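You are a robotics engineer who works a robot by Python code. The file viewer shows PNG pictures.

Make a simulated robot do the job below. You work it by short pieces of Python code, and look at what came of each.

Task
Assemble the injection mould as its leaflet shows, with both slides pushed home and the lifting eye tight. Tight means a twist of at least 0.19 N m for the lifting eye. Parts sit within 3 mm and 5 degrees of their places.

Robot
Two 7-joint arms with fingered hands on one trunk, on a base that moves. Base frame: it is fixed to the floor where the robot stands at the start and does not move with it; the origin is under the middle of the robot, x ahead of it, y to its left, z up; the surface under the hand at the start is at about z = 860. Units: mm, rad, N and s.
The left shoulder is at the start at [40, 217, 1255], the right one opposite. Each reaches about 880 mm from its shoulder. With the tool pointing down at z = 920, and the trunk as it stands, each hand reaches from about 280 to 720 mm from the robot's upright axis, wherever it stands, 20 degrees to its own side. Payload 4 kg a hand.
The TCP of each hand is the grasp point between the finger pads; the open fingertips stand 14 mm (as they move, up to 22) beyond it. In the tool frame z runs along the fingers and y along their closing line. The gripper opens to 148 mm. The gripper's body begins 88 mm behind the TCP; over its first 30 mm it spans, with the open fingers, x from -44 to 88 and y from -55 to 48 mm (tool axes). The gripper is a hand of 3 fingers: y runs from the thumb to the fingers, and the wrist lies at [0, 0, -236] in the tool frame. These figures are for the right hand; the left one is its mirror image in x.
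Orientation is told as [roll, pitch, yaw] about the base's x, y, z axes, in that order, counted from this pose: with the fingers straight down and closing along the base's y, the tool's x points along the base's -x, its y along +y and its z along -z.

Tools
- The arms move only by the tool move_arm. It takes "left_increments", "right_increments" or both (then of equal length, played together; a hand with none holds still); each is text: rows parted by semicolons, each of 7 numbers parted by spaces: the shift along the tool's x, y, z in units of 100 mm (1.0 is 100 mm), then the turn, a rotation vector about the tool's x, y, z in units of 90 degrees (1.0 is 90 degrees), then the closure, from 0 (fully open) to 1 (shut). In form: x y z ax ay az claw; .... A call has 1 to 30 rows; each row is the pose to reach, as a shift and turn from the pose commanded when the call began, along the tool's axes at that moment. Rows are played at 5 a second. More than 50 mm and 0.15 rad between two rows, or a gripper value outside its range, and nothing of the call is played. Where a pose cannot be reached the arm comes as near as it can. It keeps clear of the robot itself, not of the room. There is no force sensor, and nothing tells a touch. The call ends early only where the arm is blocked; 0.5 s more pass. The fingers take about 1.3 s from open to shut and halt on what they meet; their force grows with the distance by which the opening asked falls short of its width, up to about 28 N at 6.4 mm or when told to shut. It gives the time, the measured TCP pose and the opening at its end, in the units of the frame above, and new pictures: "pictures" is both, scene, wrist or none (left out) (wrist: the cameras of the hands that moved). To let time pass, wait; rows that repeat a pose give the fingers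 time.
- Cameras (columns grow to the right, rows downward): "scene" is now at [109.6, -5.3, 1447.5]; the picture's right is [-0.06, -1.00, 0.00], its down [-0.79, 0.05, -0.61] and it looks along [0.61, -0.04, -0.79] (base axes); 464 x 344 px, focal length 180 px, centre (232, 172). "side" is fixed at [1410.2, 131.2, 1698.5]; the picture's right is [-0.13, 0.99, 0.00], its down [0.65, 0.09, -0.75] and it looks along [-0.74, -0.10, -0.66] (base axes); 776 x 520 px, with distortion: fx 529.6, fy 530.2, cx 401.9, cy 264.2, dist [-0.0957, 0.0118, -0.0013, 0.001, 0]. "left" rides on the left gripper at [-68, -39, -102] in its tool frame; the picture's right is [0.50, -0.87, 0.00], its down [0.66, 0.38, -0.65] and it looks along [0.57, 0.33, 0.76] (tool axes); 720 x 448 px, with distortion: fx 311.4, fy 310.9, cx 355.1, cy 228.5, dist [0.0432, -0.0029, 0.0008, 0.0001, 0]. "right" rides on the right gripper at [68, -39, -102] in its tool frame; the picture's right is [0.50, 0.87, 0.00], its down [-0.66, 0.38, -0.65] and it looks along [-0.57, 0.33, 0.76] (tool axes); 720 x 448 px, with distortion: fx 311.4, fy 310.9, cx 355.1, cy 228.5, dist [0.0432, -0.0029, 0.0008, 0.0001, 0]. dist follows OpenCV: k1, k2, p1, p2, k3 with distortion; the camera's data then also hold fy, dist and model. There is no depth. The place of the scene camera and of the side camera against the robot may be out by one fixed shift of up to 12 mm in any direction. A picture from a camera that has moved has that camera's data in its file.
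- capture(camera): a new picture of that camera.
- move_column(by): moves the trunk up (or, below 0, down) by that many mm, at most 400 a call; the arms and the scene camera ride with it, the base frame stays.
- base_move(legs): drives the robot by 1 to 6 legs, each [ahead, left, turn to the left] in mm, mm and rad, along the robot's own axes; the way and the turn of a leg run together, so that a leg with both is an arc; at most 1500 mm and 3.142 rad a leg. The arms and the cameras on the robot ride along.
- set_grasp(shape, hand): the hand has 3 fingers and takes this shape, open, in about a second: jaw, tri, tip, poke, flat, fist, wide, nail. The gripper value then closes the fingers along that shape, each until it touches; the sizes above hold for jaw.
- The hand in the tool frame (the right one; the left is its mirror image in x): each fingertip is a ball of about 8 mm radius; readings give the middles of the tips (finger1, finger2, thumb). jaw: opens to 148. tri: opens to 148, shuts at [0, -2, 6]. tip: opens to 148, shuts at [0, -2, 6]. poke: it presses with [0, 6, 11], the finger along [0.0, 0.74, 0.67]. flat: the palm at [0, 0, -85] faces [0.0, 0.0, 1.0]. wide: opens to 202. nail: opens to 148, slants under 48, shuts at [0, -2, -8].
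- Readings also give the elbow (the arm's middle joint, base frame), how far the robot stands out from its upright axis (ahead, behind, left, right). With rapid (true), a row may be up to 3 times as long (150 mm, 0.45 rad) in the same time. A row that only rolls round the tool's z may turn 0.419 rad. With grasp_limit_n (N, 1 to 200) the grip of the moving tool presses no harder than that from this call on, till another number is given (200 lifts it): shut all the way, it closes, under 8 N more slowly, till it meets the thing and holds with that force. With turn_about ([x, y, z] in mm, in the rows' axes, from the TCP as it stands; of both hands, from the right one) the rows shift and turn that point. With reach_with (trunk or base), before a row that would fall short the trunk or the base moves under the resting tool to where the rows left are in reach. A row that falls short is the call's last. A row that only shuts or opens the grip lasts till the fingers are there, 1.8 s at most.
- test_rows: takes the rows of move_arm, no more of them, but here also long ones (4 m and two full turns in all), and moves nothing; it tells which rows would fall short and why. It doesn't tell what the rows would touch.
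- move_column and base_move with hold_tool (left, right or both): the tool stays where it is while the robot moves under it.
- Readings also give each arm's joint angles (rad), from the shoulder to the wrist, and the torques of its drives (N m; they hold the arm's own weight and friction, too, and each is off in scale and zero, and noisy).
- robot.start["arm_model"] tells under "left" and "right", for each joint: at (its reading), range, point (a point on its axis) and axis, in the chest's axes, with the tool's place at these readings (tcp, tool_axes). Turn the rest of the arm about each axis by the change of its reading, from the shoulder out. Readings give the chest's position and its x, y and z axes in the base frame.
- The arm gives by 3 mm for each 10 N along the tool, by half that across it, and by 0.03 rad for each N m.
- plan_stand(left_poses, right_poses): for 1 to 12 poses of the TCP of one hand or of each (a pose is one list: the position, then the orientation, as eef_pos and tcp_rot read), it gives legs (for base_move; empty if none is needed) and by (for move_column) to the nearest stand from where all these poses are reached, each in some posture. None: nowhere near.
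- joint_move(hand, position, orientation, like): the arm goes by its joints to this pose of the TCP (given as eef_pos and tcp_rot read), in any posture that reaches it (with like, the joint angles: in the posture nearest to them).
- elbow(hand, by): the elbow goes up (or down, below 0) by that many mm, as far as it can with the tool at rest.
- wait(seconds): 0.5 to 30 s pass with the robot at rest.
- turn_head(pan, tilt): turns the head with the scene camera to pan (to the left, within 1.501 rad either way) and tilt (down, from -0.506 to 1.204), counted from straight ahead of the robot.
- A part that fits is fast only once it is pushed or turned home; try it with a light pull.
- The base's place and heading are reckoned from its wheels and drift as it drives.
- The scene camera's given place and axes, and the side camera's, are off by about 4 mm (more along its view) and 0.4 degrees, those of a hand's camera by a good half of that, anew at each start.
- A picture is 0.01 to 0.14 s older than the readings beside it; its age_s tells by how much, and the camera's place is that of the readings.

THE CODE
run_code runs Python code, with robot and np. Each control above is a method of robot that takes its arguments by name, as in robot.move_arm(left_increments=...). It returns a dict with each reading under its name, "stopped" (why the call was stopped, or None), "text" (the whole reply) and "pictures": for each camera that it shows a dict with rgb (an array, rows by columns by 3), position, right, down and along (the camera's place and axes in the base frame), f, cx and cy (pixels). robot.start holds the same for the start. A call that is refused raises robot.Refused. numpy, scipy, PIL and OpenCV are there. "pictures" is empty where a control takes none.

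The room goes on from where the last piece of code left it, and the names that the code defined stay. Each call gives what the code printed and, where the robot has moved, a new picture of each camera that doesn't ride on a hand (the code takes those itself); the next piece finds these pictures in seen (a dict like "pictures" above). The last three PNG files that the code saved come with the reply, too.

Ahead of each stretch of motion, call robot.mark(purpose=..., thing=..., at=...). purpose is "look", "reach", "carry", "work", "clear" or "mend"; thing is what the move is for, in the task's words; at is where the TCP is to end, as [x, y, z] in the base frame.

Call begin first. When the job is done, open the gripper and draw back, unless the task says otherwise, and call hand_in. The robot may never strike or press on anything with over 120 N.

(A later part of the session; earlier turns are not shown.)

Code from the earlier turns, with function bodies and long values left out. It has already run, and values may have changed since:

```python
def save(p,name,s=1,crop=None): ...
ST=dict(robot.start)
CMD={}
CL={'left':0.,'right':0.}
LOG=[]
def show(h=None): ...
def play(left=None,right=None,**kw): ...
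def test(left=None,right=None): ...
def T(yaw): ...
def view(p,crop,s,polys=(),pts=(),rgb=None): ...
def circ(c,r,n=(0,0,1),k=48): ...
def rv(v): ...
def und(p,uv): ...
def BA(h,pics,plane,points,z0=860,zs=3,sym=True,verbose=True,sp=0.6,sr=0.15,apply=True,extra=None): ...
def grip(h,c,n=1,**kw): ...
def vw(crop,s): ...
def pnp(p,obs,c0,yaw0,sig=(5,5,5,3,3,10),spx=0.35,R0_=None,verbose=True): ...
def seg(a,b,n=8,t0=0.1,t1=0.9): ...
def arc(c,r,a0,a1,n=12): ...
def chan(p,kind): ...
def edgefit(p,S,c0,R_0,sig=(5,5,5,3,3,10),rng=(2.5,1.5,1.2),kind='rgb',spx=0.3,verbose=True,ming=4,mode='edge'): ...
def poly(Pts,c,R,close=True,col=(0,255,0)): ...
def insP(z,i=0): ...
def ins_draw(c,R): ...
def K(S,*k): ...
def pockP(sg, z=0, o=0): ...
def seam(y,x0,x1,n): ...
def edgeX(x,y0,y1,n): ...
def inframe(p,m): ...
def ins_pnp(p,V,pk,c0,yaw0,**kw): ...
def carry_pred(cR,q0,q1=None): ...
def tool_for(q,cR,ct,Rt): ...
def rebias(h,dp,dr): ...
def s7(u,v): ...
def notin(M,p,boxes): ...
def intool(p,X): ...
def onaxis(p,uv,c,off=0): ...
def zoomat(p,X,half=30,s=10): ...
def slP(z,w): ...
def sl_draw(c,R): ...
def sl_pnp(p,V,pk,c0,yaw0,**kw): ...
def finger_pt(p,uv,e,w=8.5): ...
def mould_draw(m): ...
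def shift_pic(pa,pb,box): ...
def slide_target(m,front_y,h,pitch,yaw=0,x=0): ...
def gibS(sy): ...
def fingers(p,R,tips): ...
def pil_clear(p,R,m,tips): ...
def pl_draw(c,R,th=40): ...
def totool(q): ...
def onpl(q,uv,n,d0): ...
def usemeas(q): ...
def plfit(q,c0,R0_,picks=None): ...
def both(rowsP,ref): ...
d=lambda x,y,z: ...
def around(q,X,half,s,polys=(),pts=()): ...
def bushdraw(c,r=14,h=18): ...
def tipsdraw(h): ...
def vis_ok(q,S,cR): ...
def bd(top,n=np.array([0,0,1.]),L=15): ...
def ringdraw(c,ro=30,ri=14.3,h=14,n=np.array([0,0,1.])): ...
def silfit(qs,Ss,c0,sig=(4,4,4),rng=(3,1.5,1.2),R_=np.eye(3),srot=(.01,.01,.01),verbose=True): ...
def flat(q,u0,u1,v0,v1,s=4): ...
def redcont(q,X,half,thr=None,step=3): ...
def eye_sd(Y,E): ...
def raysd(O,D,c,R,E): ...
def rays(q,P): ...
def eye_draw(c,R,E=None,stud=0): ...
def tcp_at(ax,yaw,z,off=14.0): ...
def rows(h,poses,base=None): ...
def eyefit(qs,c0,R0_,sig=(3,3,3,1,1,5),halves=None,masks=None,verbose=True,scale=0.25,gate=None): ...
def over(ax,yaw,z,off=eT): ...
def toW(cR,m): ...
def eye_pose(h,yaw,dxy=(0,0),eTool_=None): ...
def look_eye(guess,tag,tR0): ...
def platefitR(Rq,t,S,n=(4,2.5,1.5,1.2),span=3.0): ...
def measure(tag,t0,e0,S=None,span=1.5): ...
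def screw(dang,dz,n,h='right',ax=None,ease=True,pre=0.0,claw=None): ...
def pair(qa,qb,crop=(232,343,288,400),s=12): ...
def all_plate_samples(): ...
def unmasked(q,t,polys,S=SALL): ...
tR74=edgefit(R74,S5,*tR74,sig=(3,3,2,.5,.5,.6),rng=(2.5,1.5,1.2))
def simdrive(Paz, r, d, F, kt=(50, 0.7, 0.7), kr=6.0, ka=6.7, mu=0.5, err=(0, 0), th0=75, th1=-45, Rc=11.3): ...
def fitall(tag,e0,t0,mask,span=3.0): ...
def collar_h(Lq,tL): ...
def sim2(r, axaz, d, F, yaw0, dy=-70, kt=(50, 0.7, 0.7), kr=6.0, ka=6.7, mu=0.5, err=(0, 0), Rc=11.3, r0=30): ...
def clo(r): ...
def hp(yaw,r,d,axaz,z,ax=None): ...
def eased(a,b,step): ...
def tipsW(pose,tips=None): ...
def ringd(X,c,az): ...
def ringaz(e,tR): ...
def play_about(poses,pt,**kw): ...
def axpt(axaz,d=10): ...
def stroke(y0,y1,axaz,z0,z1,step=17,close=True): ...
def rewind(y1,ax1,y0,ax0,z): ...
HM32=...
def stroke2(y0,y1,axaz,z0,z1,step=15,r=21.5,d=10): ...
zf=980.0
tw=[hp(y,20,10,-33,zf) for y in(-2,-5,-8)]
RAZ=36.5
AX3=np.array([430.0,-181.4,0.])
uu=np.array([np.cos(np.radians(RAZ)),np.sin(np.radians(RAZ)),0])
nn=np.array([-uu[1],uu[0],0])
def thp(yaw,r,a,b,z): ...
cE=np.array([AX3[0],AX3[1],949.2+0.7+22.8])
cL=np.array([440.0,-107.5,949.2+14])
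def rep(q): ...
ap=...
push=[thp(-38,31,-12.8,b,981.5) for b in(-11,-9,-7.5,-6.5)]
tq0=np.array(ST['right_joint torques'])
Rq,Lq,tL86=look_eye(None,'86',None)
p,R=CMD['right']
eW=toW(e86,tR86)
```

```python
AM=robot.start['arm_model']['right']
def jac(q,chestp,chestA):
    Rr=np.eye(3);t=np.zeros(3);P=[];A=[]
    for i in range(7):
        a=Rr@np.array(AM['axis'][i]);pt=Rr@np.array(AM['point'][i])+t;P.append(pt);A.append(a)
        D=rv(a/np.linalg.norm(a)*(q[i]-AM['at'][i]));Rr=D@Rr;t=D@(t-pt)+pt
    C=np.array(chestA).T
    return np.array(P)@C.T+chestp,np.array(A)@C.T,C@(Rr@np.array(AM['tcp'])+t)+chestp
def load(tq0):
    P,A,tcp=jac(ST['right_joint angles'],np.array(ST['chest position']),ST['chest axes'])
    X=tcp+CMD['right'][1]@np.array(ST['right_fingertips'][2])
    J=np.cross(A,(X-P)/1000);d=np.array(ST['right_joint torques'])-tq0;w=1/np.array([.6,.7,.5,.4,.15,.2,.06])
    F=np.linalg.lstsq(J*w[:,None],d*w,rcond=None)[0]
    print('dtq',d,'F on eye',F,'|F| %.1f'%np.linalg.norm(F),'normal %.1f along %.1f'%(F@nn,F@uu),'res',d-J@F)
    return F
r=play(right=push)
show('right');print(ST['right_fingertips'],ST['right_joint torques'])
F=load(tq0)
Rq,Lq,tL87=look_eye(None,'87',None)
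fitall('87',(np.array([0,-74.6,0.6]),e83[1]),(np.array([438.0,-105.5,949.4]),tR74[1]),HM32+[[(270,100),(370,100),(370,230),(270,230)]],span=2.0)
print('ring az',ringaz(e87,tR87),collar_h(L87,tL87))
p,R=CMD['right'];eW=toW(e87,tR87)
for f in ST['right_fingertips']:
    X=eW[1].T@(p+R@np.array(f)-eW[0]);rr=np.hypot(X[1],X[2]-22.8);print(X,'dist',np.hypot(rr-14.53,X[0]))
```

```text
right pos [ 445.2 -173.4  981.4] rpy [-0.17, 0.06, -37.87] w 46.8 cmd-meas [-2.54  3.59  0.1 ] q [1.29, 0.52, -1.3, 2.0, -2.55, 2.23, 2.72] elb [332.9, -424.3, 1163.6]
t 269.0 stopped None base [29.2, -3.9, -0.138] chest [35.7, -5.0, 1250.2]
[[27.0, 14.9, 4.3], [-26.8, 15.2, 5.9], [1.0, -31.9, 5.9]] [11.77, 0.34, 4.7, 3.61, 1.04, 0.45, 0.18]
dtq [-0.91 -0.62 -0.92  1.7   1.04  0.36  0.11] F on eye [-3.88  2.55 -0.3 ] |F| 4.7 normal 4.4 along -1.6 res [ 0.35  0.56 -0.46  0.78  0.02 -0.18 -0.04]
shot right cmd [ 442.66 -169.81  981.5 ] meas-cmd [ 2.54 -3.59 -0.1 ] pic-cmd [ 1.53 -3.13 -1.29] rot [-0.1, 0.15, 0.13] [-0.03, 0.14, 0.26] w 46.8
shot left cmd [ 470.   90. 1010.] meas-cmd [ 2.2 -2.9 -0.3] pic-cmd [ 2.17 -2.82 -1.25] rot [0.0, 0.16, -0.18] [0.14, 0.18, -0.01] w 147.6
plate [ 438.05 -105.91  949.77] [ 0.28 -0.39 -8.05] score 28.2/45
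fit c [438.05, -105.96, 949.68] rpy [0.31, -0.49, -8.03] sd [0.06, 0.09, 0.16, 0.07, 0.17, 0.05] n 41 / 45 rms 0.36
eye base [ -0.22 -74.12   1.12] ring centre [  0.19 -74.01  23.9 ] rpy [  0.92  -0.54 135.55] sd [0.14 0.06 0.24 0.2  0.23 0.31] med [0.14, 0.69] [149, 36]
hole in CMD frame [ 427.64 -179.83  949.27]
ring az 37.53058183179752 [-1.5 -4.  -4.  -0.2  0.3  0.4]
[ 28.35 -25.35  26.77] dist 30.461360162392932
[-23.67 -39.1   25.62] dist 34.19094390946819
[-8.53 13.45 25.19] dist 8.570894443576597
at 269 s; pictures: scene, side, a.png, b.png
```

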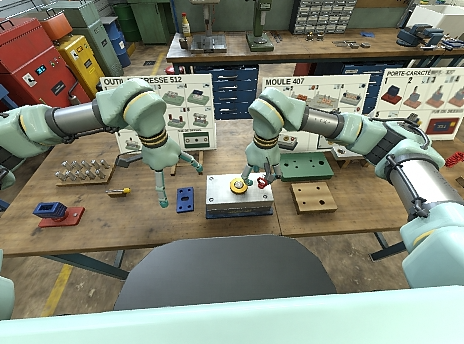

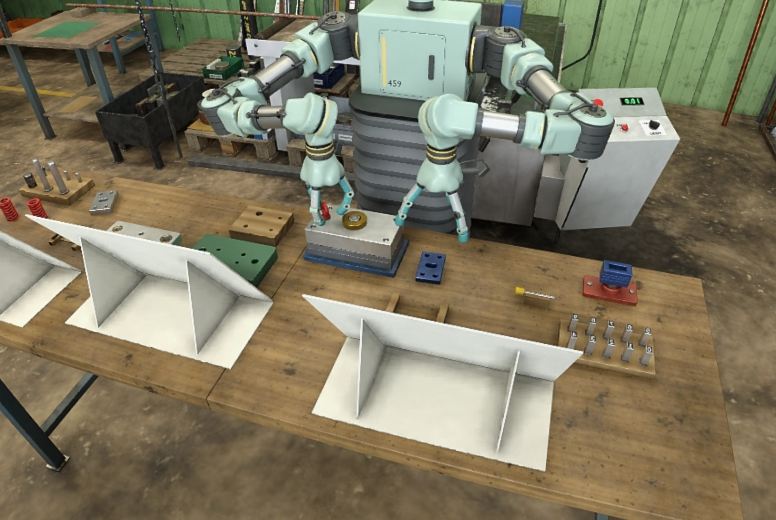

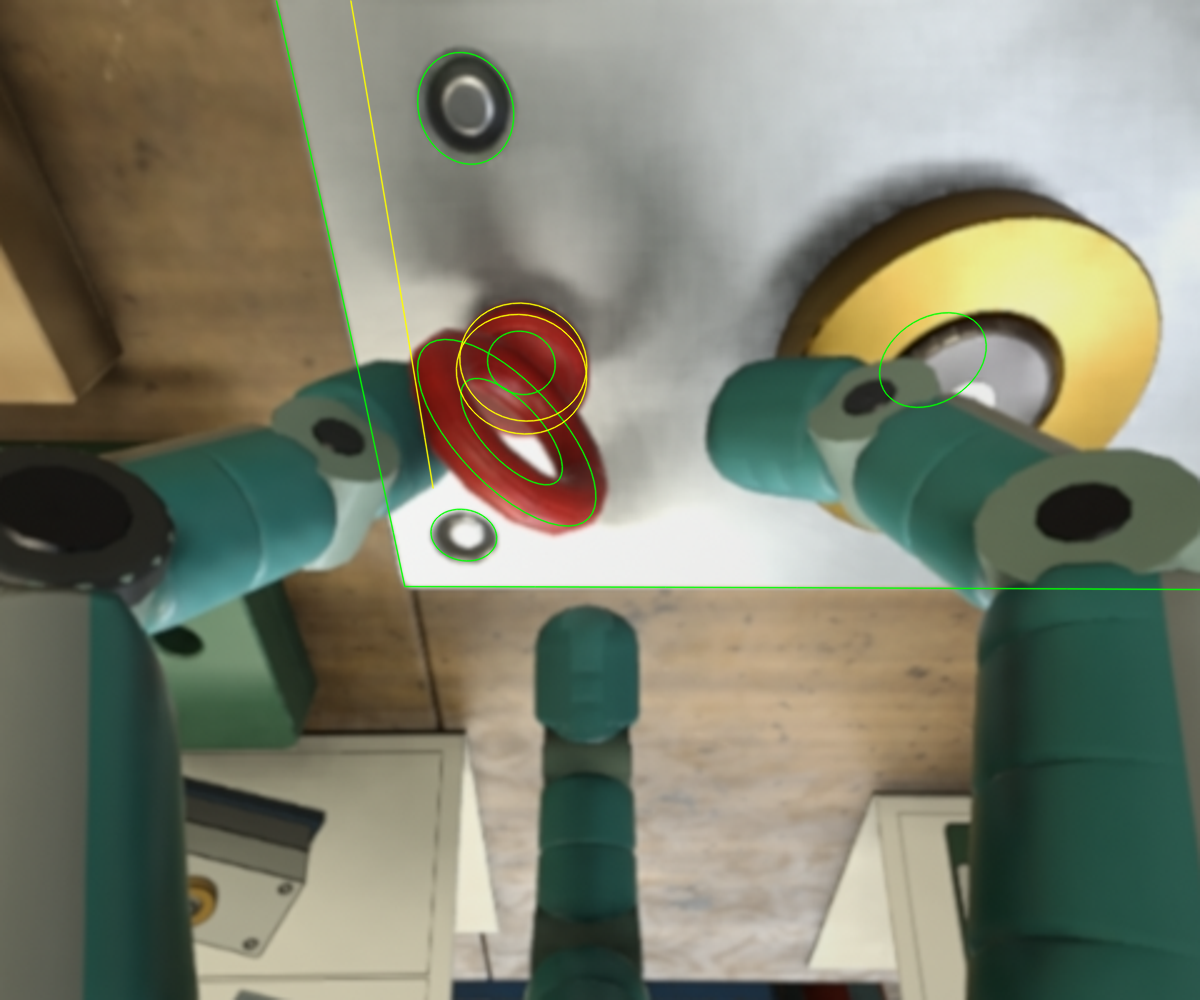

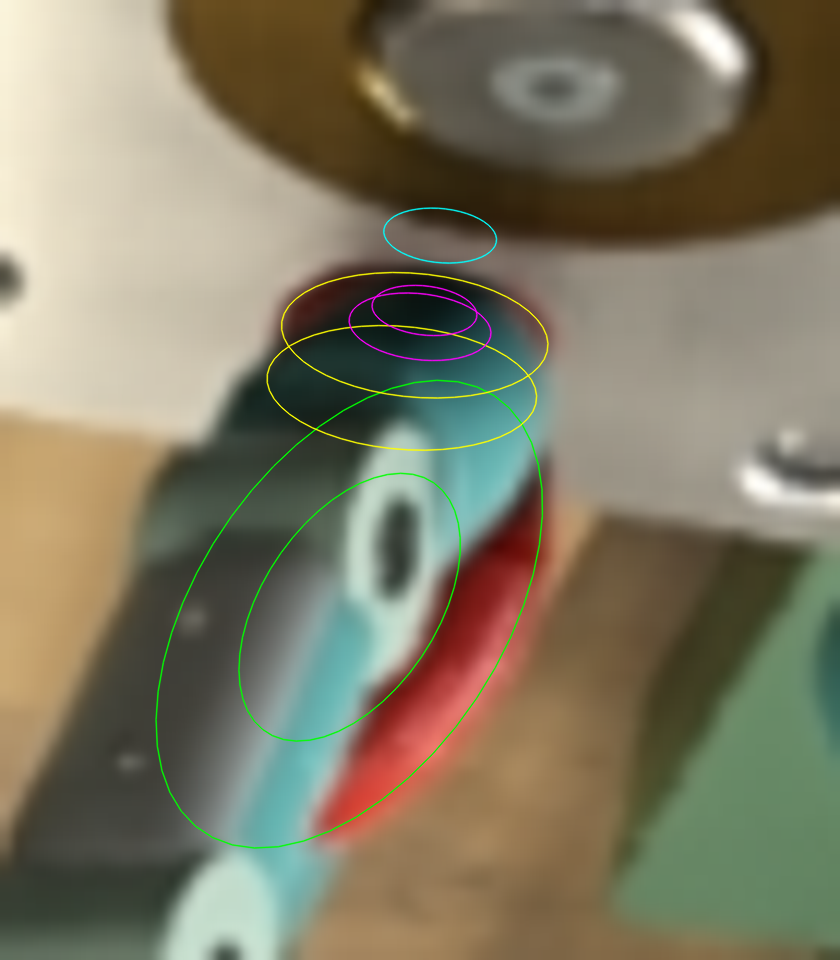

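```python
push=[thp(-38,31,-12.8,b,981.5) for b in(-5,-3,-1.5)]
robot.mark(purpose='work',thing='lifting eye',at=[float(x) for x in push[-1][0]])
r=play(right=push)
show('right');print(ST['right_fingertips'],ST['right_joint torques'])
F=load(tq0)
Rq,Lq,tL88=look_eye(None,'88',None)
save(np.hstack([view(q,(230,90,400,260),3.7) for q in(R86,R87,R88)]),'a.png')
save(np.hstack([view(q,(180,290,340,430),4) for q in(L86,L87,L88)]),'b.png')
```

```text
right pos [ 445.3 -170.8  982.1] rpy [0.06, -0.23, -37.64] w 46.5 cmd-meas [-5.61  5.01 -0.6 ] q [1.29, 0.52, -1.3, 2.0, -2.55, 2.24, 2.72] elb [334.4, -422.0, 1165.4]
t 270.2 stopped None base [29.3, -3.9, -0.138] chest [36.8, -5.4, 1250.7]
[[27.0, 14.9, 4.3], [-26.8, 15.2, 5.9], [0.1, -32.2, 6.1]] [9.48, -4.46, 4.48, 5.52, 3.04, 1.11, 0.37]
dtq [-3.2  -5.42 -1.14  3.61  3.04  1.02  0.3 ] F on eye [-10.49  10.8   -0.47] |F| 15.1 normal 14.9 along -2.0 res [ 0.22 -0.48 -0.45  0.71  0.07 -0.07 -0.18]
shot right cmd [ 439.69 -165.79  981.5 ] meas-cmd [ 5.61 -5.01  0.6 ] pic-cmd [ 4.53 -8.02 -0.62] rot [-0.1, -0.22, 0.36] [-0.04, -0.13, 0.43] w 46.5
shot left cmd [ 470.   90. 1010.] meas-cmd [ 2.6 -3.9 -1.9] pic-cmd [ 3.05 -3.12 -0.71] rot [0.08, 0.24, -0.07] [0.04, 0.14, -0.08] w 147.6
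at 270 s; pictures: scene, side, a.png, b.png
```

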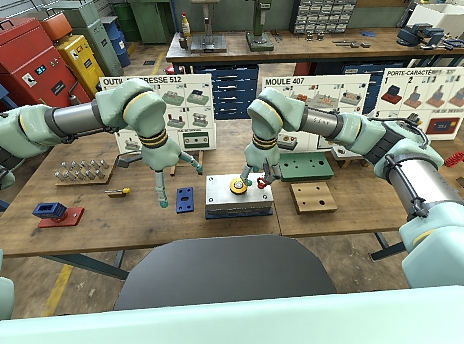

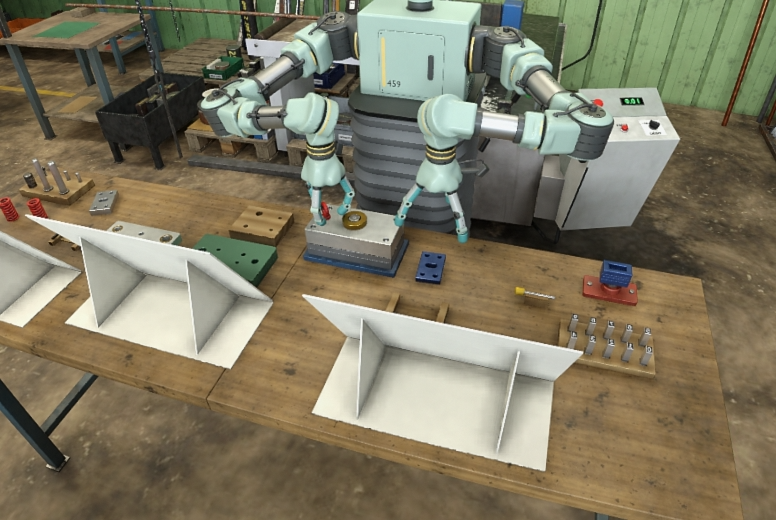

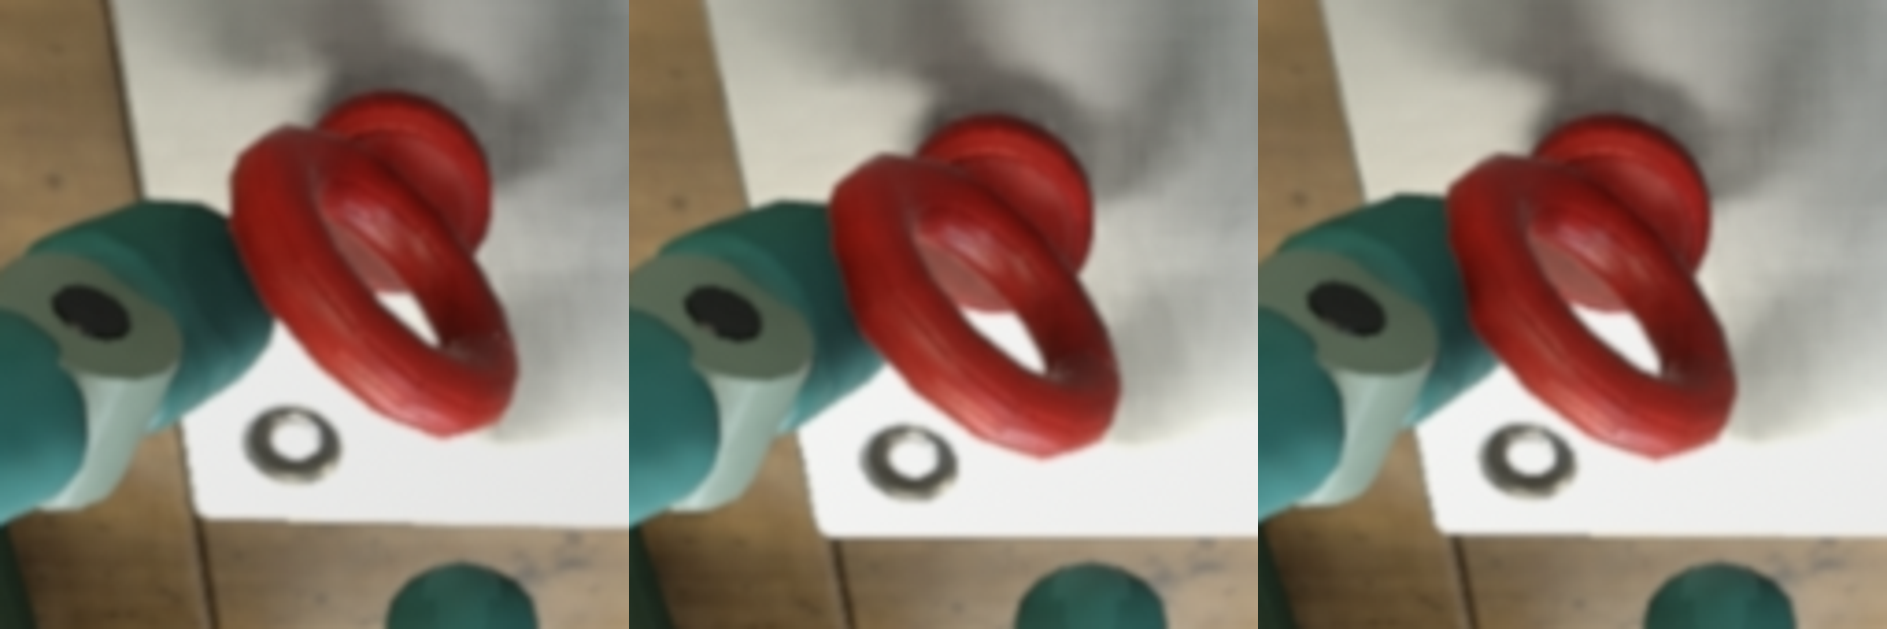

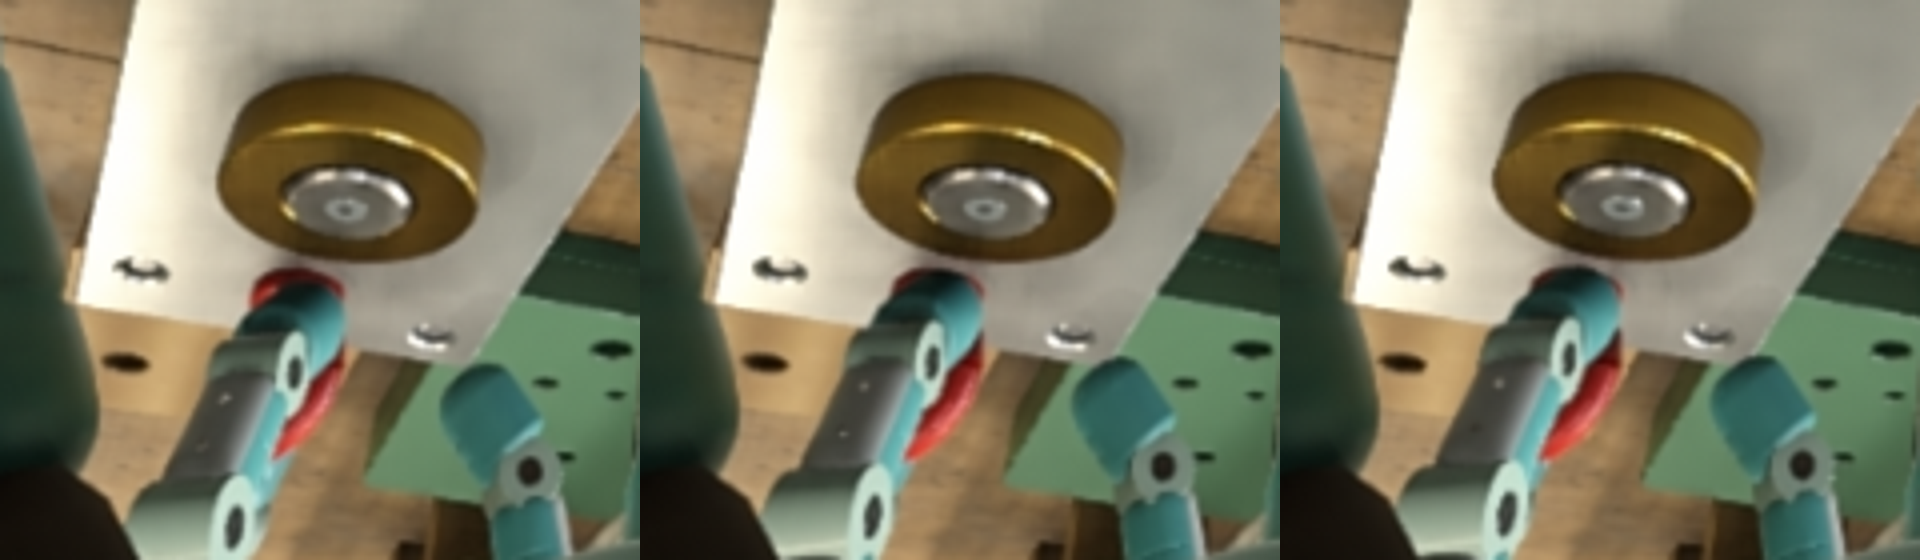

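```python
push=[thp(-38,31,-12.8,b,981.5) for b in(0.5,2.8,4.5)]
robot.mark(purpose='work',thing='lifting eye',at=[float(x) for x in push[-1][0]])
r=play(right=push)
show('right');print(ST['right_fingertips'],ST['right_joint torques'])
F=load(tq0)
Rq,Lq,tL89=look_eye(None,'89',None)
def tipdraw(q,tips):
    p,R=q['cmd'];out=[]
    for f in tips:
        X=p+R@np.array(f);v=X-q['position'];out.append((circ(X,8,v/np.linalg.norm(v)),(255,255,0)))
    return out
save(np.hstack([view(q,(230,90,400,260),3.7,tipdraw(q,[ST['right_fingertips'][2]])) for q in(R87,R88,R89)]),'a.png')
save(np.hstack([view(q,(180,290,340,430),4) for q in(L87,L88,L89)]),'b.png')
```

```text
right pos [ 445.7 -169.6  981.8] rpy [0.17, -0.4, -37.3] w 46.8 cmd-meas [-9.58  8.63 -0.3 ] q [1.29, 0.51, -1.31, 2.01, -2.56, 2.24, 2.73] elb [335.9, -422.6, 1165.7]
t 271.2 stopped None base [29.2, -3.9, -0.138] chest [37.7, -6.6, 1250.3]
[[27.0, 14.9, 4.3], [-26.8, 15.2, 5.9], [0.1, -32.2, 6.1]] [8.94, -9.63, 4.28, 7.05, 4.8, 1.78, 0.55]
dtq [ -3.74 -10.59  -1.34   5.14   4.8    1.69   0.48] F on eye [-16.42  18.23   1.82] |F| 24.6 normal 24.4 along -2.4 res [ 0.72 -2.22 -1.08  0.38  0.09  0.1  -0.3 ]
shot right cmd [ 436.12 -160.97  981.5 ] meas-cmd [ 9.58 -8.63  0.3 ] pic-cmd [  8.2  -11.24  -0.84] rot [-0.11, -0.42, 0.7] [-0.15, -0.39, 0.66] w 46.8
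shot left cmd [ 470.   90. 1010.] meas-cmd [ 2.  -5.4 -1. ] pic-cmd [ 3.14 -5.28 -0.16] rot [0.16, 0.16, -0.18] [0.07, 0.17, -0.12] w 147.6
at 271 s; pictures: scene, side, a.png, b.png
```

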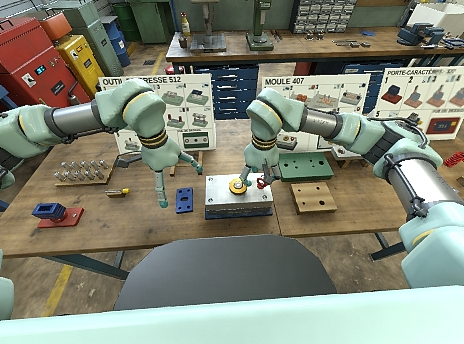

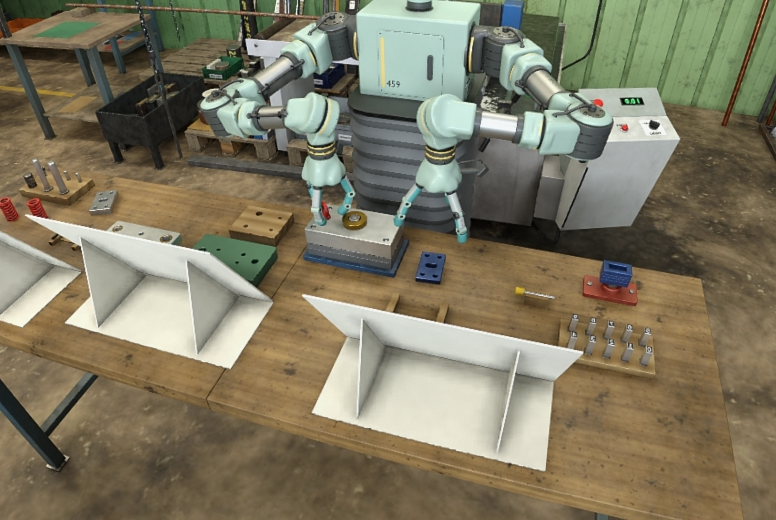

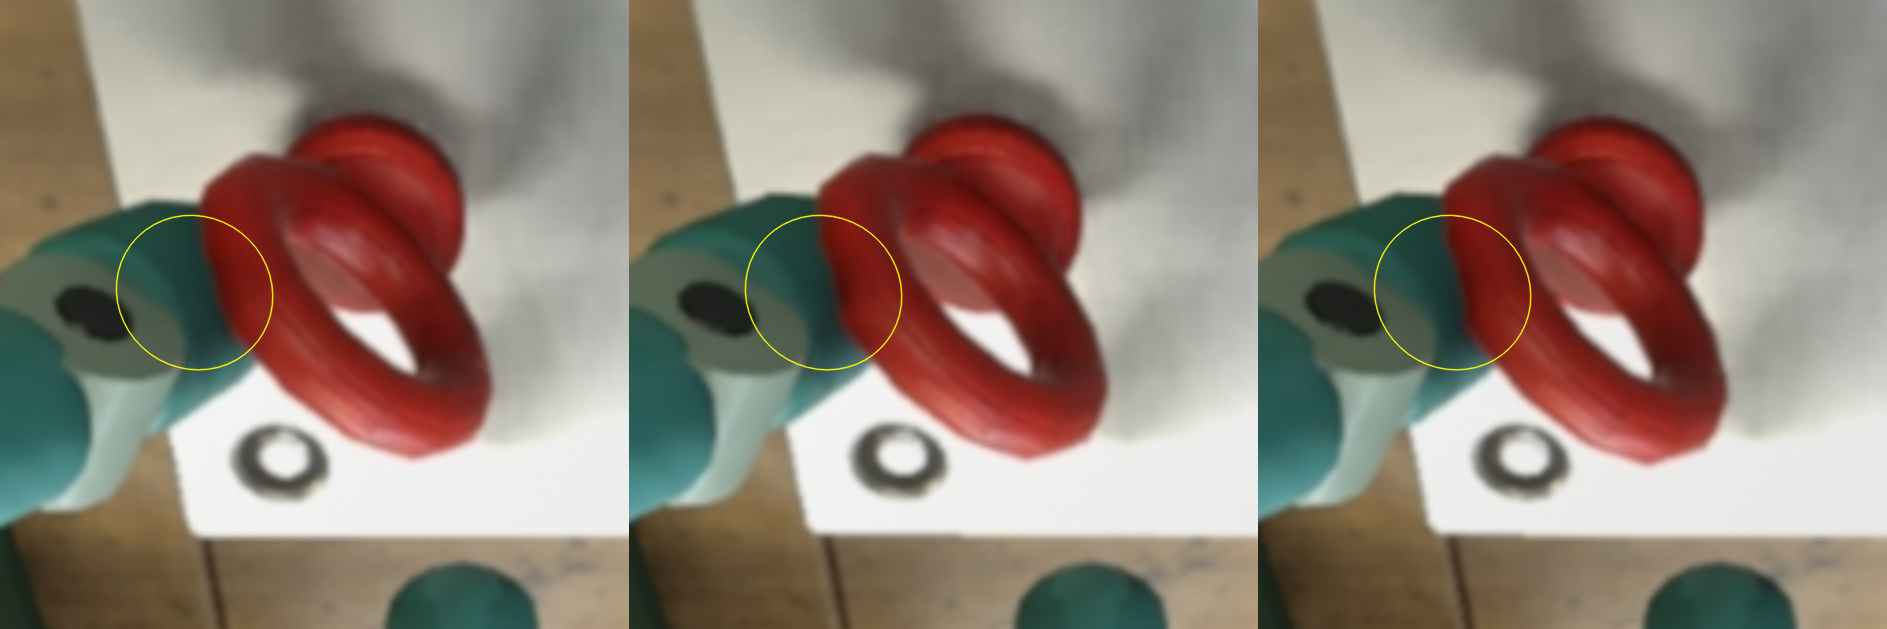

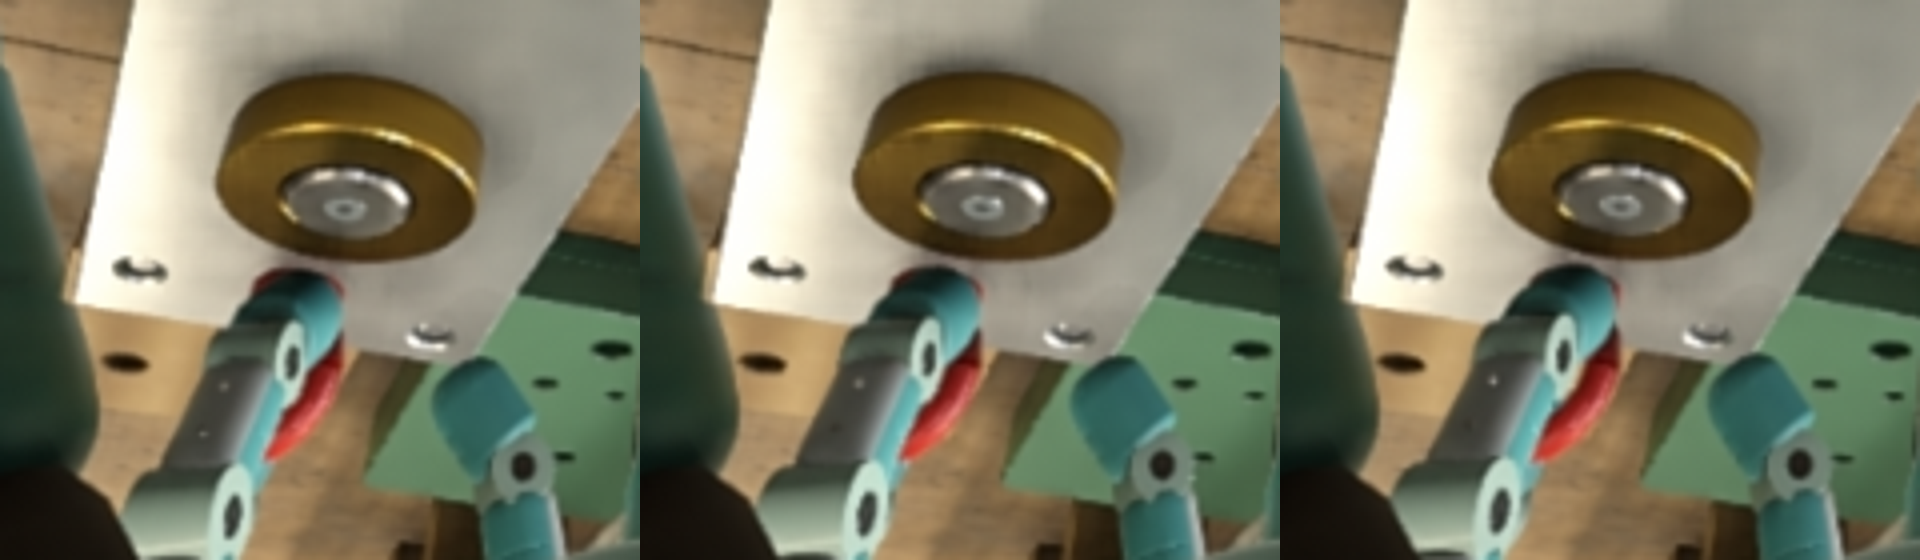

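```python
print(robot.start['left_joint torques'],robot.start['right_joint torques'])
print(np.round(robot.start['left_joint angles'],2),np.round(robot.start['right_joint angles'],2))
Ls=[L for L in LOG[-6:] if 'right_joint torques' in L][-4:]
P,A,tcp=jac(ST['right_joint angles'],np.array(ST['chest position']),ST['chest axes'])
print('tcp model',tcp,ST['right_eef_pos']);print('q7 axis',A[6],'point',P[6],'offset of tcp from axis',np.cross(A[6],tcp-P[6]))
Xt=tcp+CMD['right'][1]@np.array([0,-32,6.])
J=np.cross(A,(Xt-P)/1000);lat=np.array([np.cos(np.radians(142.7)),np.sin(np.radians(142.7)),0])
print('per N lateral',np.round(J@lat,4).tolist(),'per N normal',np.round(J@nn,4).tolist())
for a,b in((0,1),(1,2),(2,3),(1,3),(0,3)):
    d=np.array(Ls[b]['right_joint torques'])-np.array(Ls[a]['right_joint torques']);print(a,b,d,'F lateral',d/(J@lat),'F normal',d/(J@nn))
for L in Ls: print(L['right_joint angles'],L['chest position'],np.round(L['chest axes'][0],4).tolist())
fitall('89',(np.array([0,-74.6,0.6]),e83[1]),(np.array([431.3,-98.5,949.6]),tR74[1]),HM32+[[(270,100),(370,100),(370,230),(270,230)]],span=2.0)
print('ring az',ringaz(e89,tR89))
p,R=CMD['right'];eW=toW(e89,tR89)
for f in ST['right_fingertips']+[[0,0,0]]:
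    X=eW[1].T@(p+R@np.array(f)-eW[0]);rr=np.hypot(X[1],X[2]-22.8);print(X,'dist',np.hypot(rr-14.53,X[0]))
pts=[eW[0]+eW[1]@np.array([-3.9,14.53*np.cos(a),22.8+14.53*np.sin(a)]) for a in np.radians([-30,0,30,60,90])]
save(np.hstack([view(R89,(250,110,380,230),7),view(R89,(250,110,380,230),7,tipdraw(R89,[ST['right_fingertips'][2]]),pts)]),'c.png')
```

```text
[17.67, -0.62, 6.51, -0.39, -0.02, -0.06, -0.05] [11.08, -1.73, 4.86, -1.86, 0.07, -0.09, 0.07]
[ 1.9   0.62 -1.58  1.6  -2.05  2.16 -1.32] [ 1.87  0.66 -1.23  2.16 -1.94  2.35  2.31]
tcp model [ 440.27 -167.93  984.04] [445.7, -169.6, 981.8]
q7 axis [ 0.01 -0.   -1.  ] point [ 438.04 -167.23 1164.73] offset of tcp from axis [ 0.04 -0.09  0.  ]
per N lateral [-0.2381, -0.2821, -0.0668, 0.1992, 0.2116, 0.1002, 0.0319] per N normal [-0.1916, -0.3648, -0.0096, 0.1839, 0.1782, 0.0428, 0.0308]
0 1 [-0.91 -0.62 -0.92  1.7   1.04  0.36  0.11] F lateral [ 3.82  2.2  13.76  8.53  4.92  3.59  3.44] F normal [ 4.75  1.7  96.23  9.24  5.84  8.42  3.57]
1 2 [-2.29 -4.8  -0.22  1.91  2.    0.66  0.19] F lateral [ 9.62 17.01  3.29  9.59  9.45  6.59  5.95] F normal [11.95 13.16 23.01 10.39 11.22 15.43  6.17]
2 3 [-0.54 -5.17 -0.2   1.53  1.76  0.67  0.18] F lateral [ 2.27 18.33  2.99  7.68  8.32  6.69  5.64] F normal [ 2.82 14.17 20.92  8.32  9.88 15.66  5.85]
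1 3 [-2.83 -9.97 -0.42  3.44  3.76  1.33  0.37] F lateral [11.88 35.34  6.28 17.27 17.77 13.27 11.59] F normal [14.77 27.33 43.93 18.71 21.1  31.1  12.02]
0 3 [ -3.74 -10.59  -1.34   5.14   4.8    1.69   0.48] F lateral [15.7  37.54 20.05 25.8  22.69 16.87 15.03] F normal [ 19.52  29.03 140.16  27.95  26.94  39.51  15.59]
[1.295, 0.532, -1.307, 1.986, -2.532, 2.22, 2.677] [34.6, -2.9, 1250.1] [0.9904, -0.1383, -0.0046]
[1.288, 0.525, -1.302, 1.997, -2.546, 2.232, 2.716] [35.7, -5.0, 1250.2] [0.9904, -0.1384, -0.0052]
[1.292, 0.518, -1.304, 2.005, -2.552, 2.236, 2.723] [36.8, -5.4, 1250.7] [0.9904, -0.1384, -0.0065]
[1.293, 0.513, -1.307, 2.014, -2.557, 2.239, 2.73] [37.7, -6.6, 1250.3] [0.9903, -0.1385, -0.0078]
plate [ 431.51 -100.15  950.47] [ 0.28  0.18 -8.54] score 22.8/46
fit c [431.97, -99.41, 949.9] rpy [0.22, 0.02, -8.65] sd [0.07, 0.1, 0.16, 0.07, 0.17, 0.05] n 42 / 46 rms 0.38
eye base [  0.2  -74.21   0.52] ring centre [  0.58 -74.09  23.3 ] rpy [  0.88  -0.45 134.75] sd [0.13 0.06 0.21 0.2  0.22 0.33] med [0.18, 0.33] [155, 43]
hole in CMD frame [ 420.75 -173.16  949.62]
ring az 36.10917218137888
[ 31.   -25.77  27.06] dist 33.09607543640218
[-20.67 -40.81  26.22] dist 33.54534103027506
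[-7.79 12.14 25.19] dist 8.081887491916184
[  1.   -18.77  31.6 ] dist 6.283693834952623
at 271 s; pictures: a.png, b.png, c.png
```

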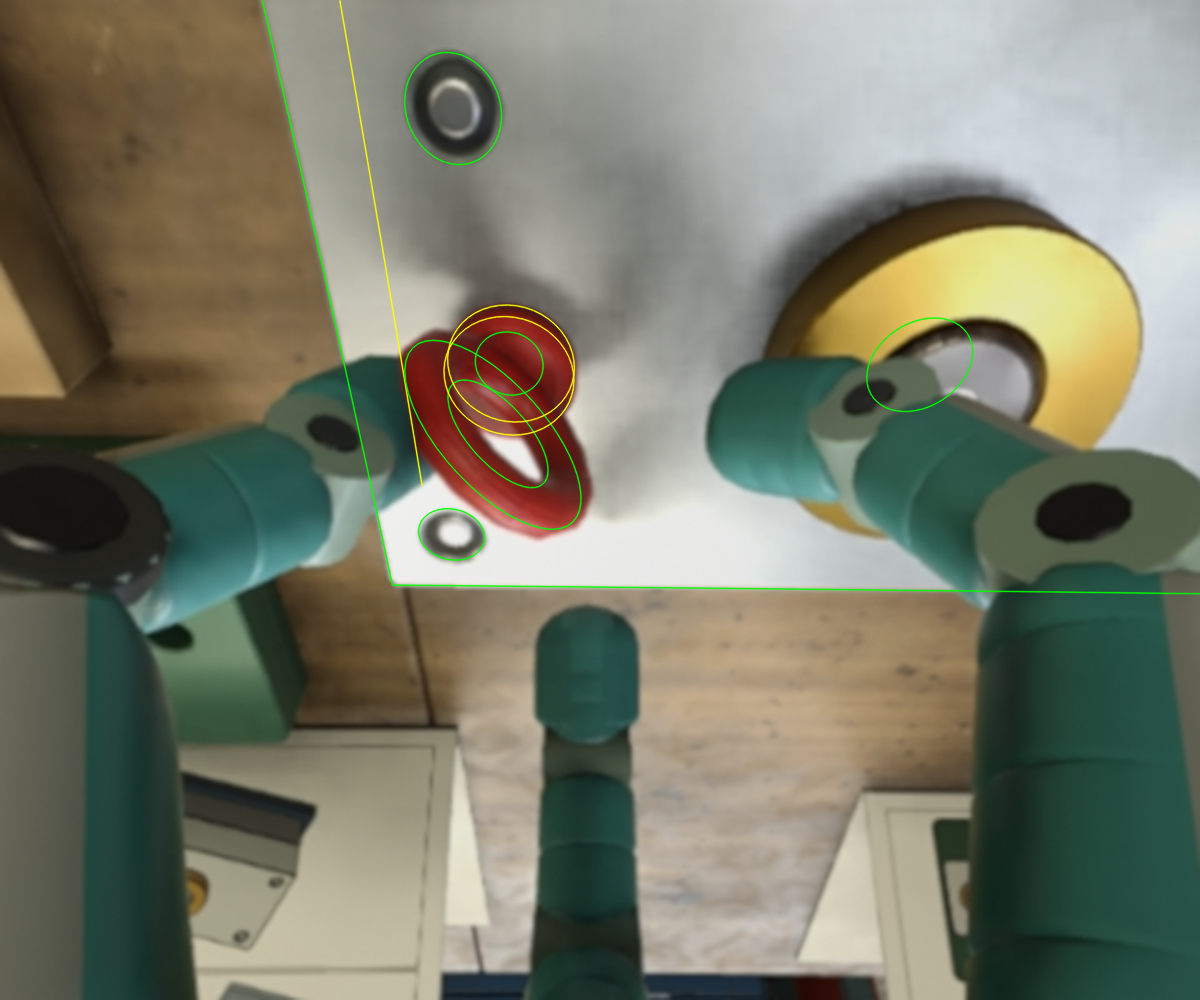

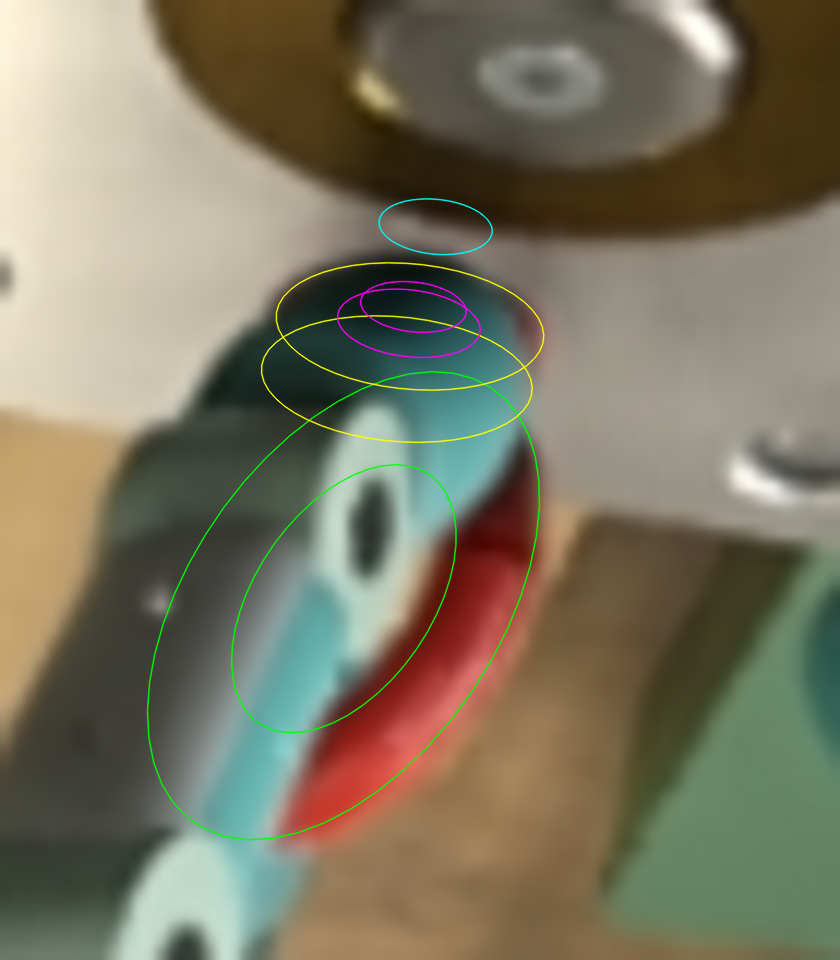

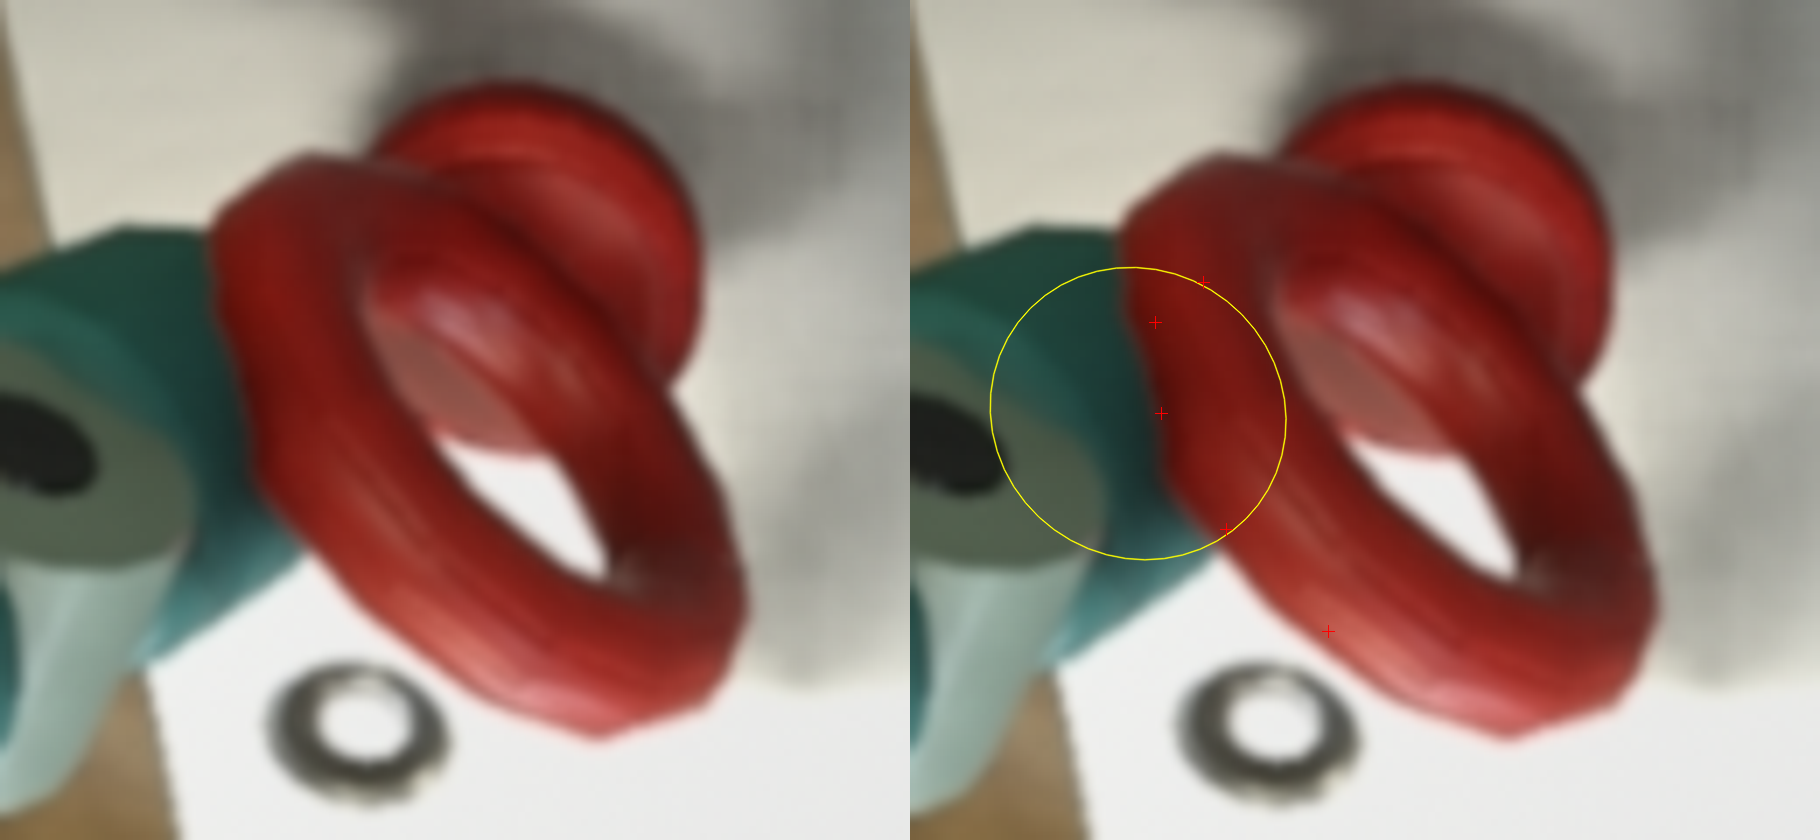

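```python
push=[thp(-38,31,a,b,981.5) for a,b in((-13.6,6.0),(-14.4,7.5),(-14.8,8.5))]
robot.mark(purpose='work',thing='lifting eye',at=[float(x) for x in push[-1][0]])
r=play(right=push)
show('right');print(ST['right_fingertips'],ST['right_joint torques'])
F=load(tq0)
Rq,Lq,tL90=look_eye(None,'90',None)
fitall('90',(np.array([0,-74.6,0.5]),e89[1]),(tR89[0]+[-3.3,2.2,0],tR89[1]),HM32+[[(270,100),(370,100),(370,230),(270,230)]],span=2.0)
print('ring az',ringaz(e90,tR90))
p,R=CMD['right'];eW=toW(e90,tR90)
for f in ST['right_fingertips']+[[0,0,0]]:
    X=eW[1].T@(p+R@np.array(f)-eW[0]);rr=np.hypot(X[1],X[2]-22.8);print(X,'dist',np.hypot(rr-14.53,X[0]))
save(np.hstack([view(q,(230,90,400,260),3.7) for q in(R88,R89,R90)]),'a.png')
save(np.hstack([view(q,(180,130,400,430),2.8) for q in(L86,L90)]),'b.png')
```

```text
right pos [ 441.3 -169.2  980.7] rpy [0.23, -0.74, -37.13] w 47.5 cmd-meas [-9.17 10.26  0.8 ] q [1.29, 0.51, -1.31, 2.03, -2.56, 2.24, 2.74] elb [335.8, -419.4, 1165.5]
t 272.3 stopped None base [29.3, -3.9, -0.138] chest [39.3, -8.2, 1250.8]
[[27.0, 14.9, 4.3], [-26.8, 15.2, 5.9], [0.1, -32.2, 6.1]] [8.11, -12.52, 4.6, 8.18, 6.16, 2.16, 0.64]
dtq [ -4.57 -13.48  -1.02   6.27   6.16   2.07   0.57] F on eye [-21.05  23.19   3.77] |F| 31.5 normal 31.2 along -3.1 res [ 0.64 -2.83 -1.03  0.17  0.2   0.09 -0.42]
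shot right cmd [ 432.13 -158.94  981.5 ] meas-cmd [  9.17 -10.26  -0.8 ] pic-cmd [  8.45 -11.1   -1.74] rot [-0.27, -0.73, 0.87] [-0.29, -0.74, 0.95] w 47.5
shot left cmd [ 470.   90. 1010.] meas-cmd [ 2.1 -5.3 -1.1] pic-cmd [ 3.31 -5.27 -0.27] rot [0.16, 0.16, -0.18] [0.08, 0.19, -0.12] w 147.6
plate [430.91 -98.67 949.83] [ 0.38  0.24 -8.66] score 30.0/47
fit c [430.94, -98.65, 949.87] rpy [0.38, 0.32, -8.66] sd [0.06, 0.09, 0.14, 0.06, 0.16, 0.05] n 41 / 47 rms 0.25
eye base [ -0.29 -74.15   0.84] ring centre [  0.06 -74.06  23.62] rpy [  0.87  -0.31 123.42] sd [0.11 0.05 0.16 0.19 0.24 0.3 ] med [0.12, 0.38] [144, 67]
hole in CMD frame [ 419.7  -172.4   949.38]
ring az 24.76826205784451
[ 37.68 -17.37  26.74] dist 37.82274653295623
[-10.03 -42.28  26.21] dist 29.63774717987131
[-7.82 12.16 25.1 ] dist 8.109004179786412
[  6.92 -16.41  31.46] dist 8.001911568032883
at 272 s; pictures: scene, side, a.png, b.png
```

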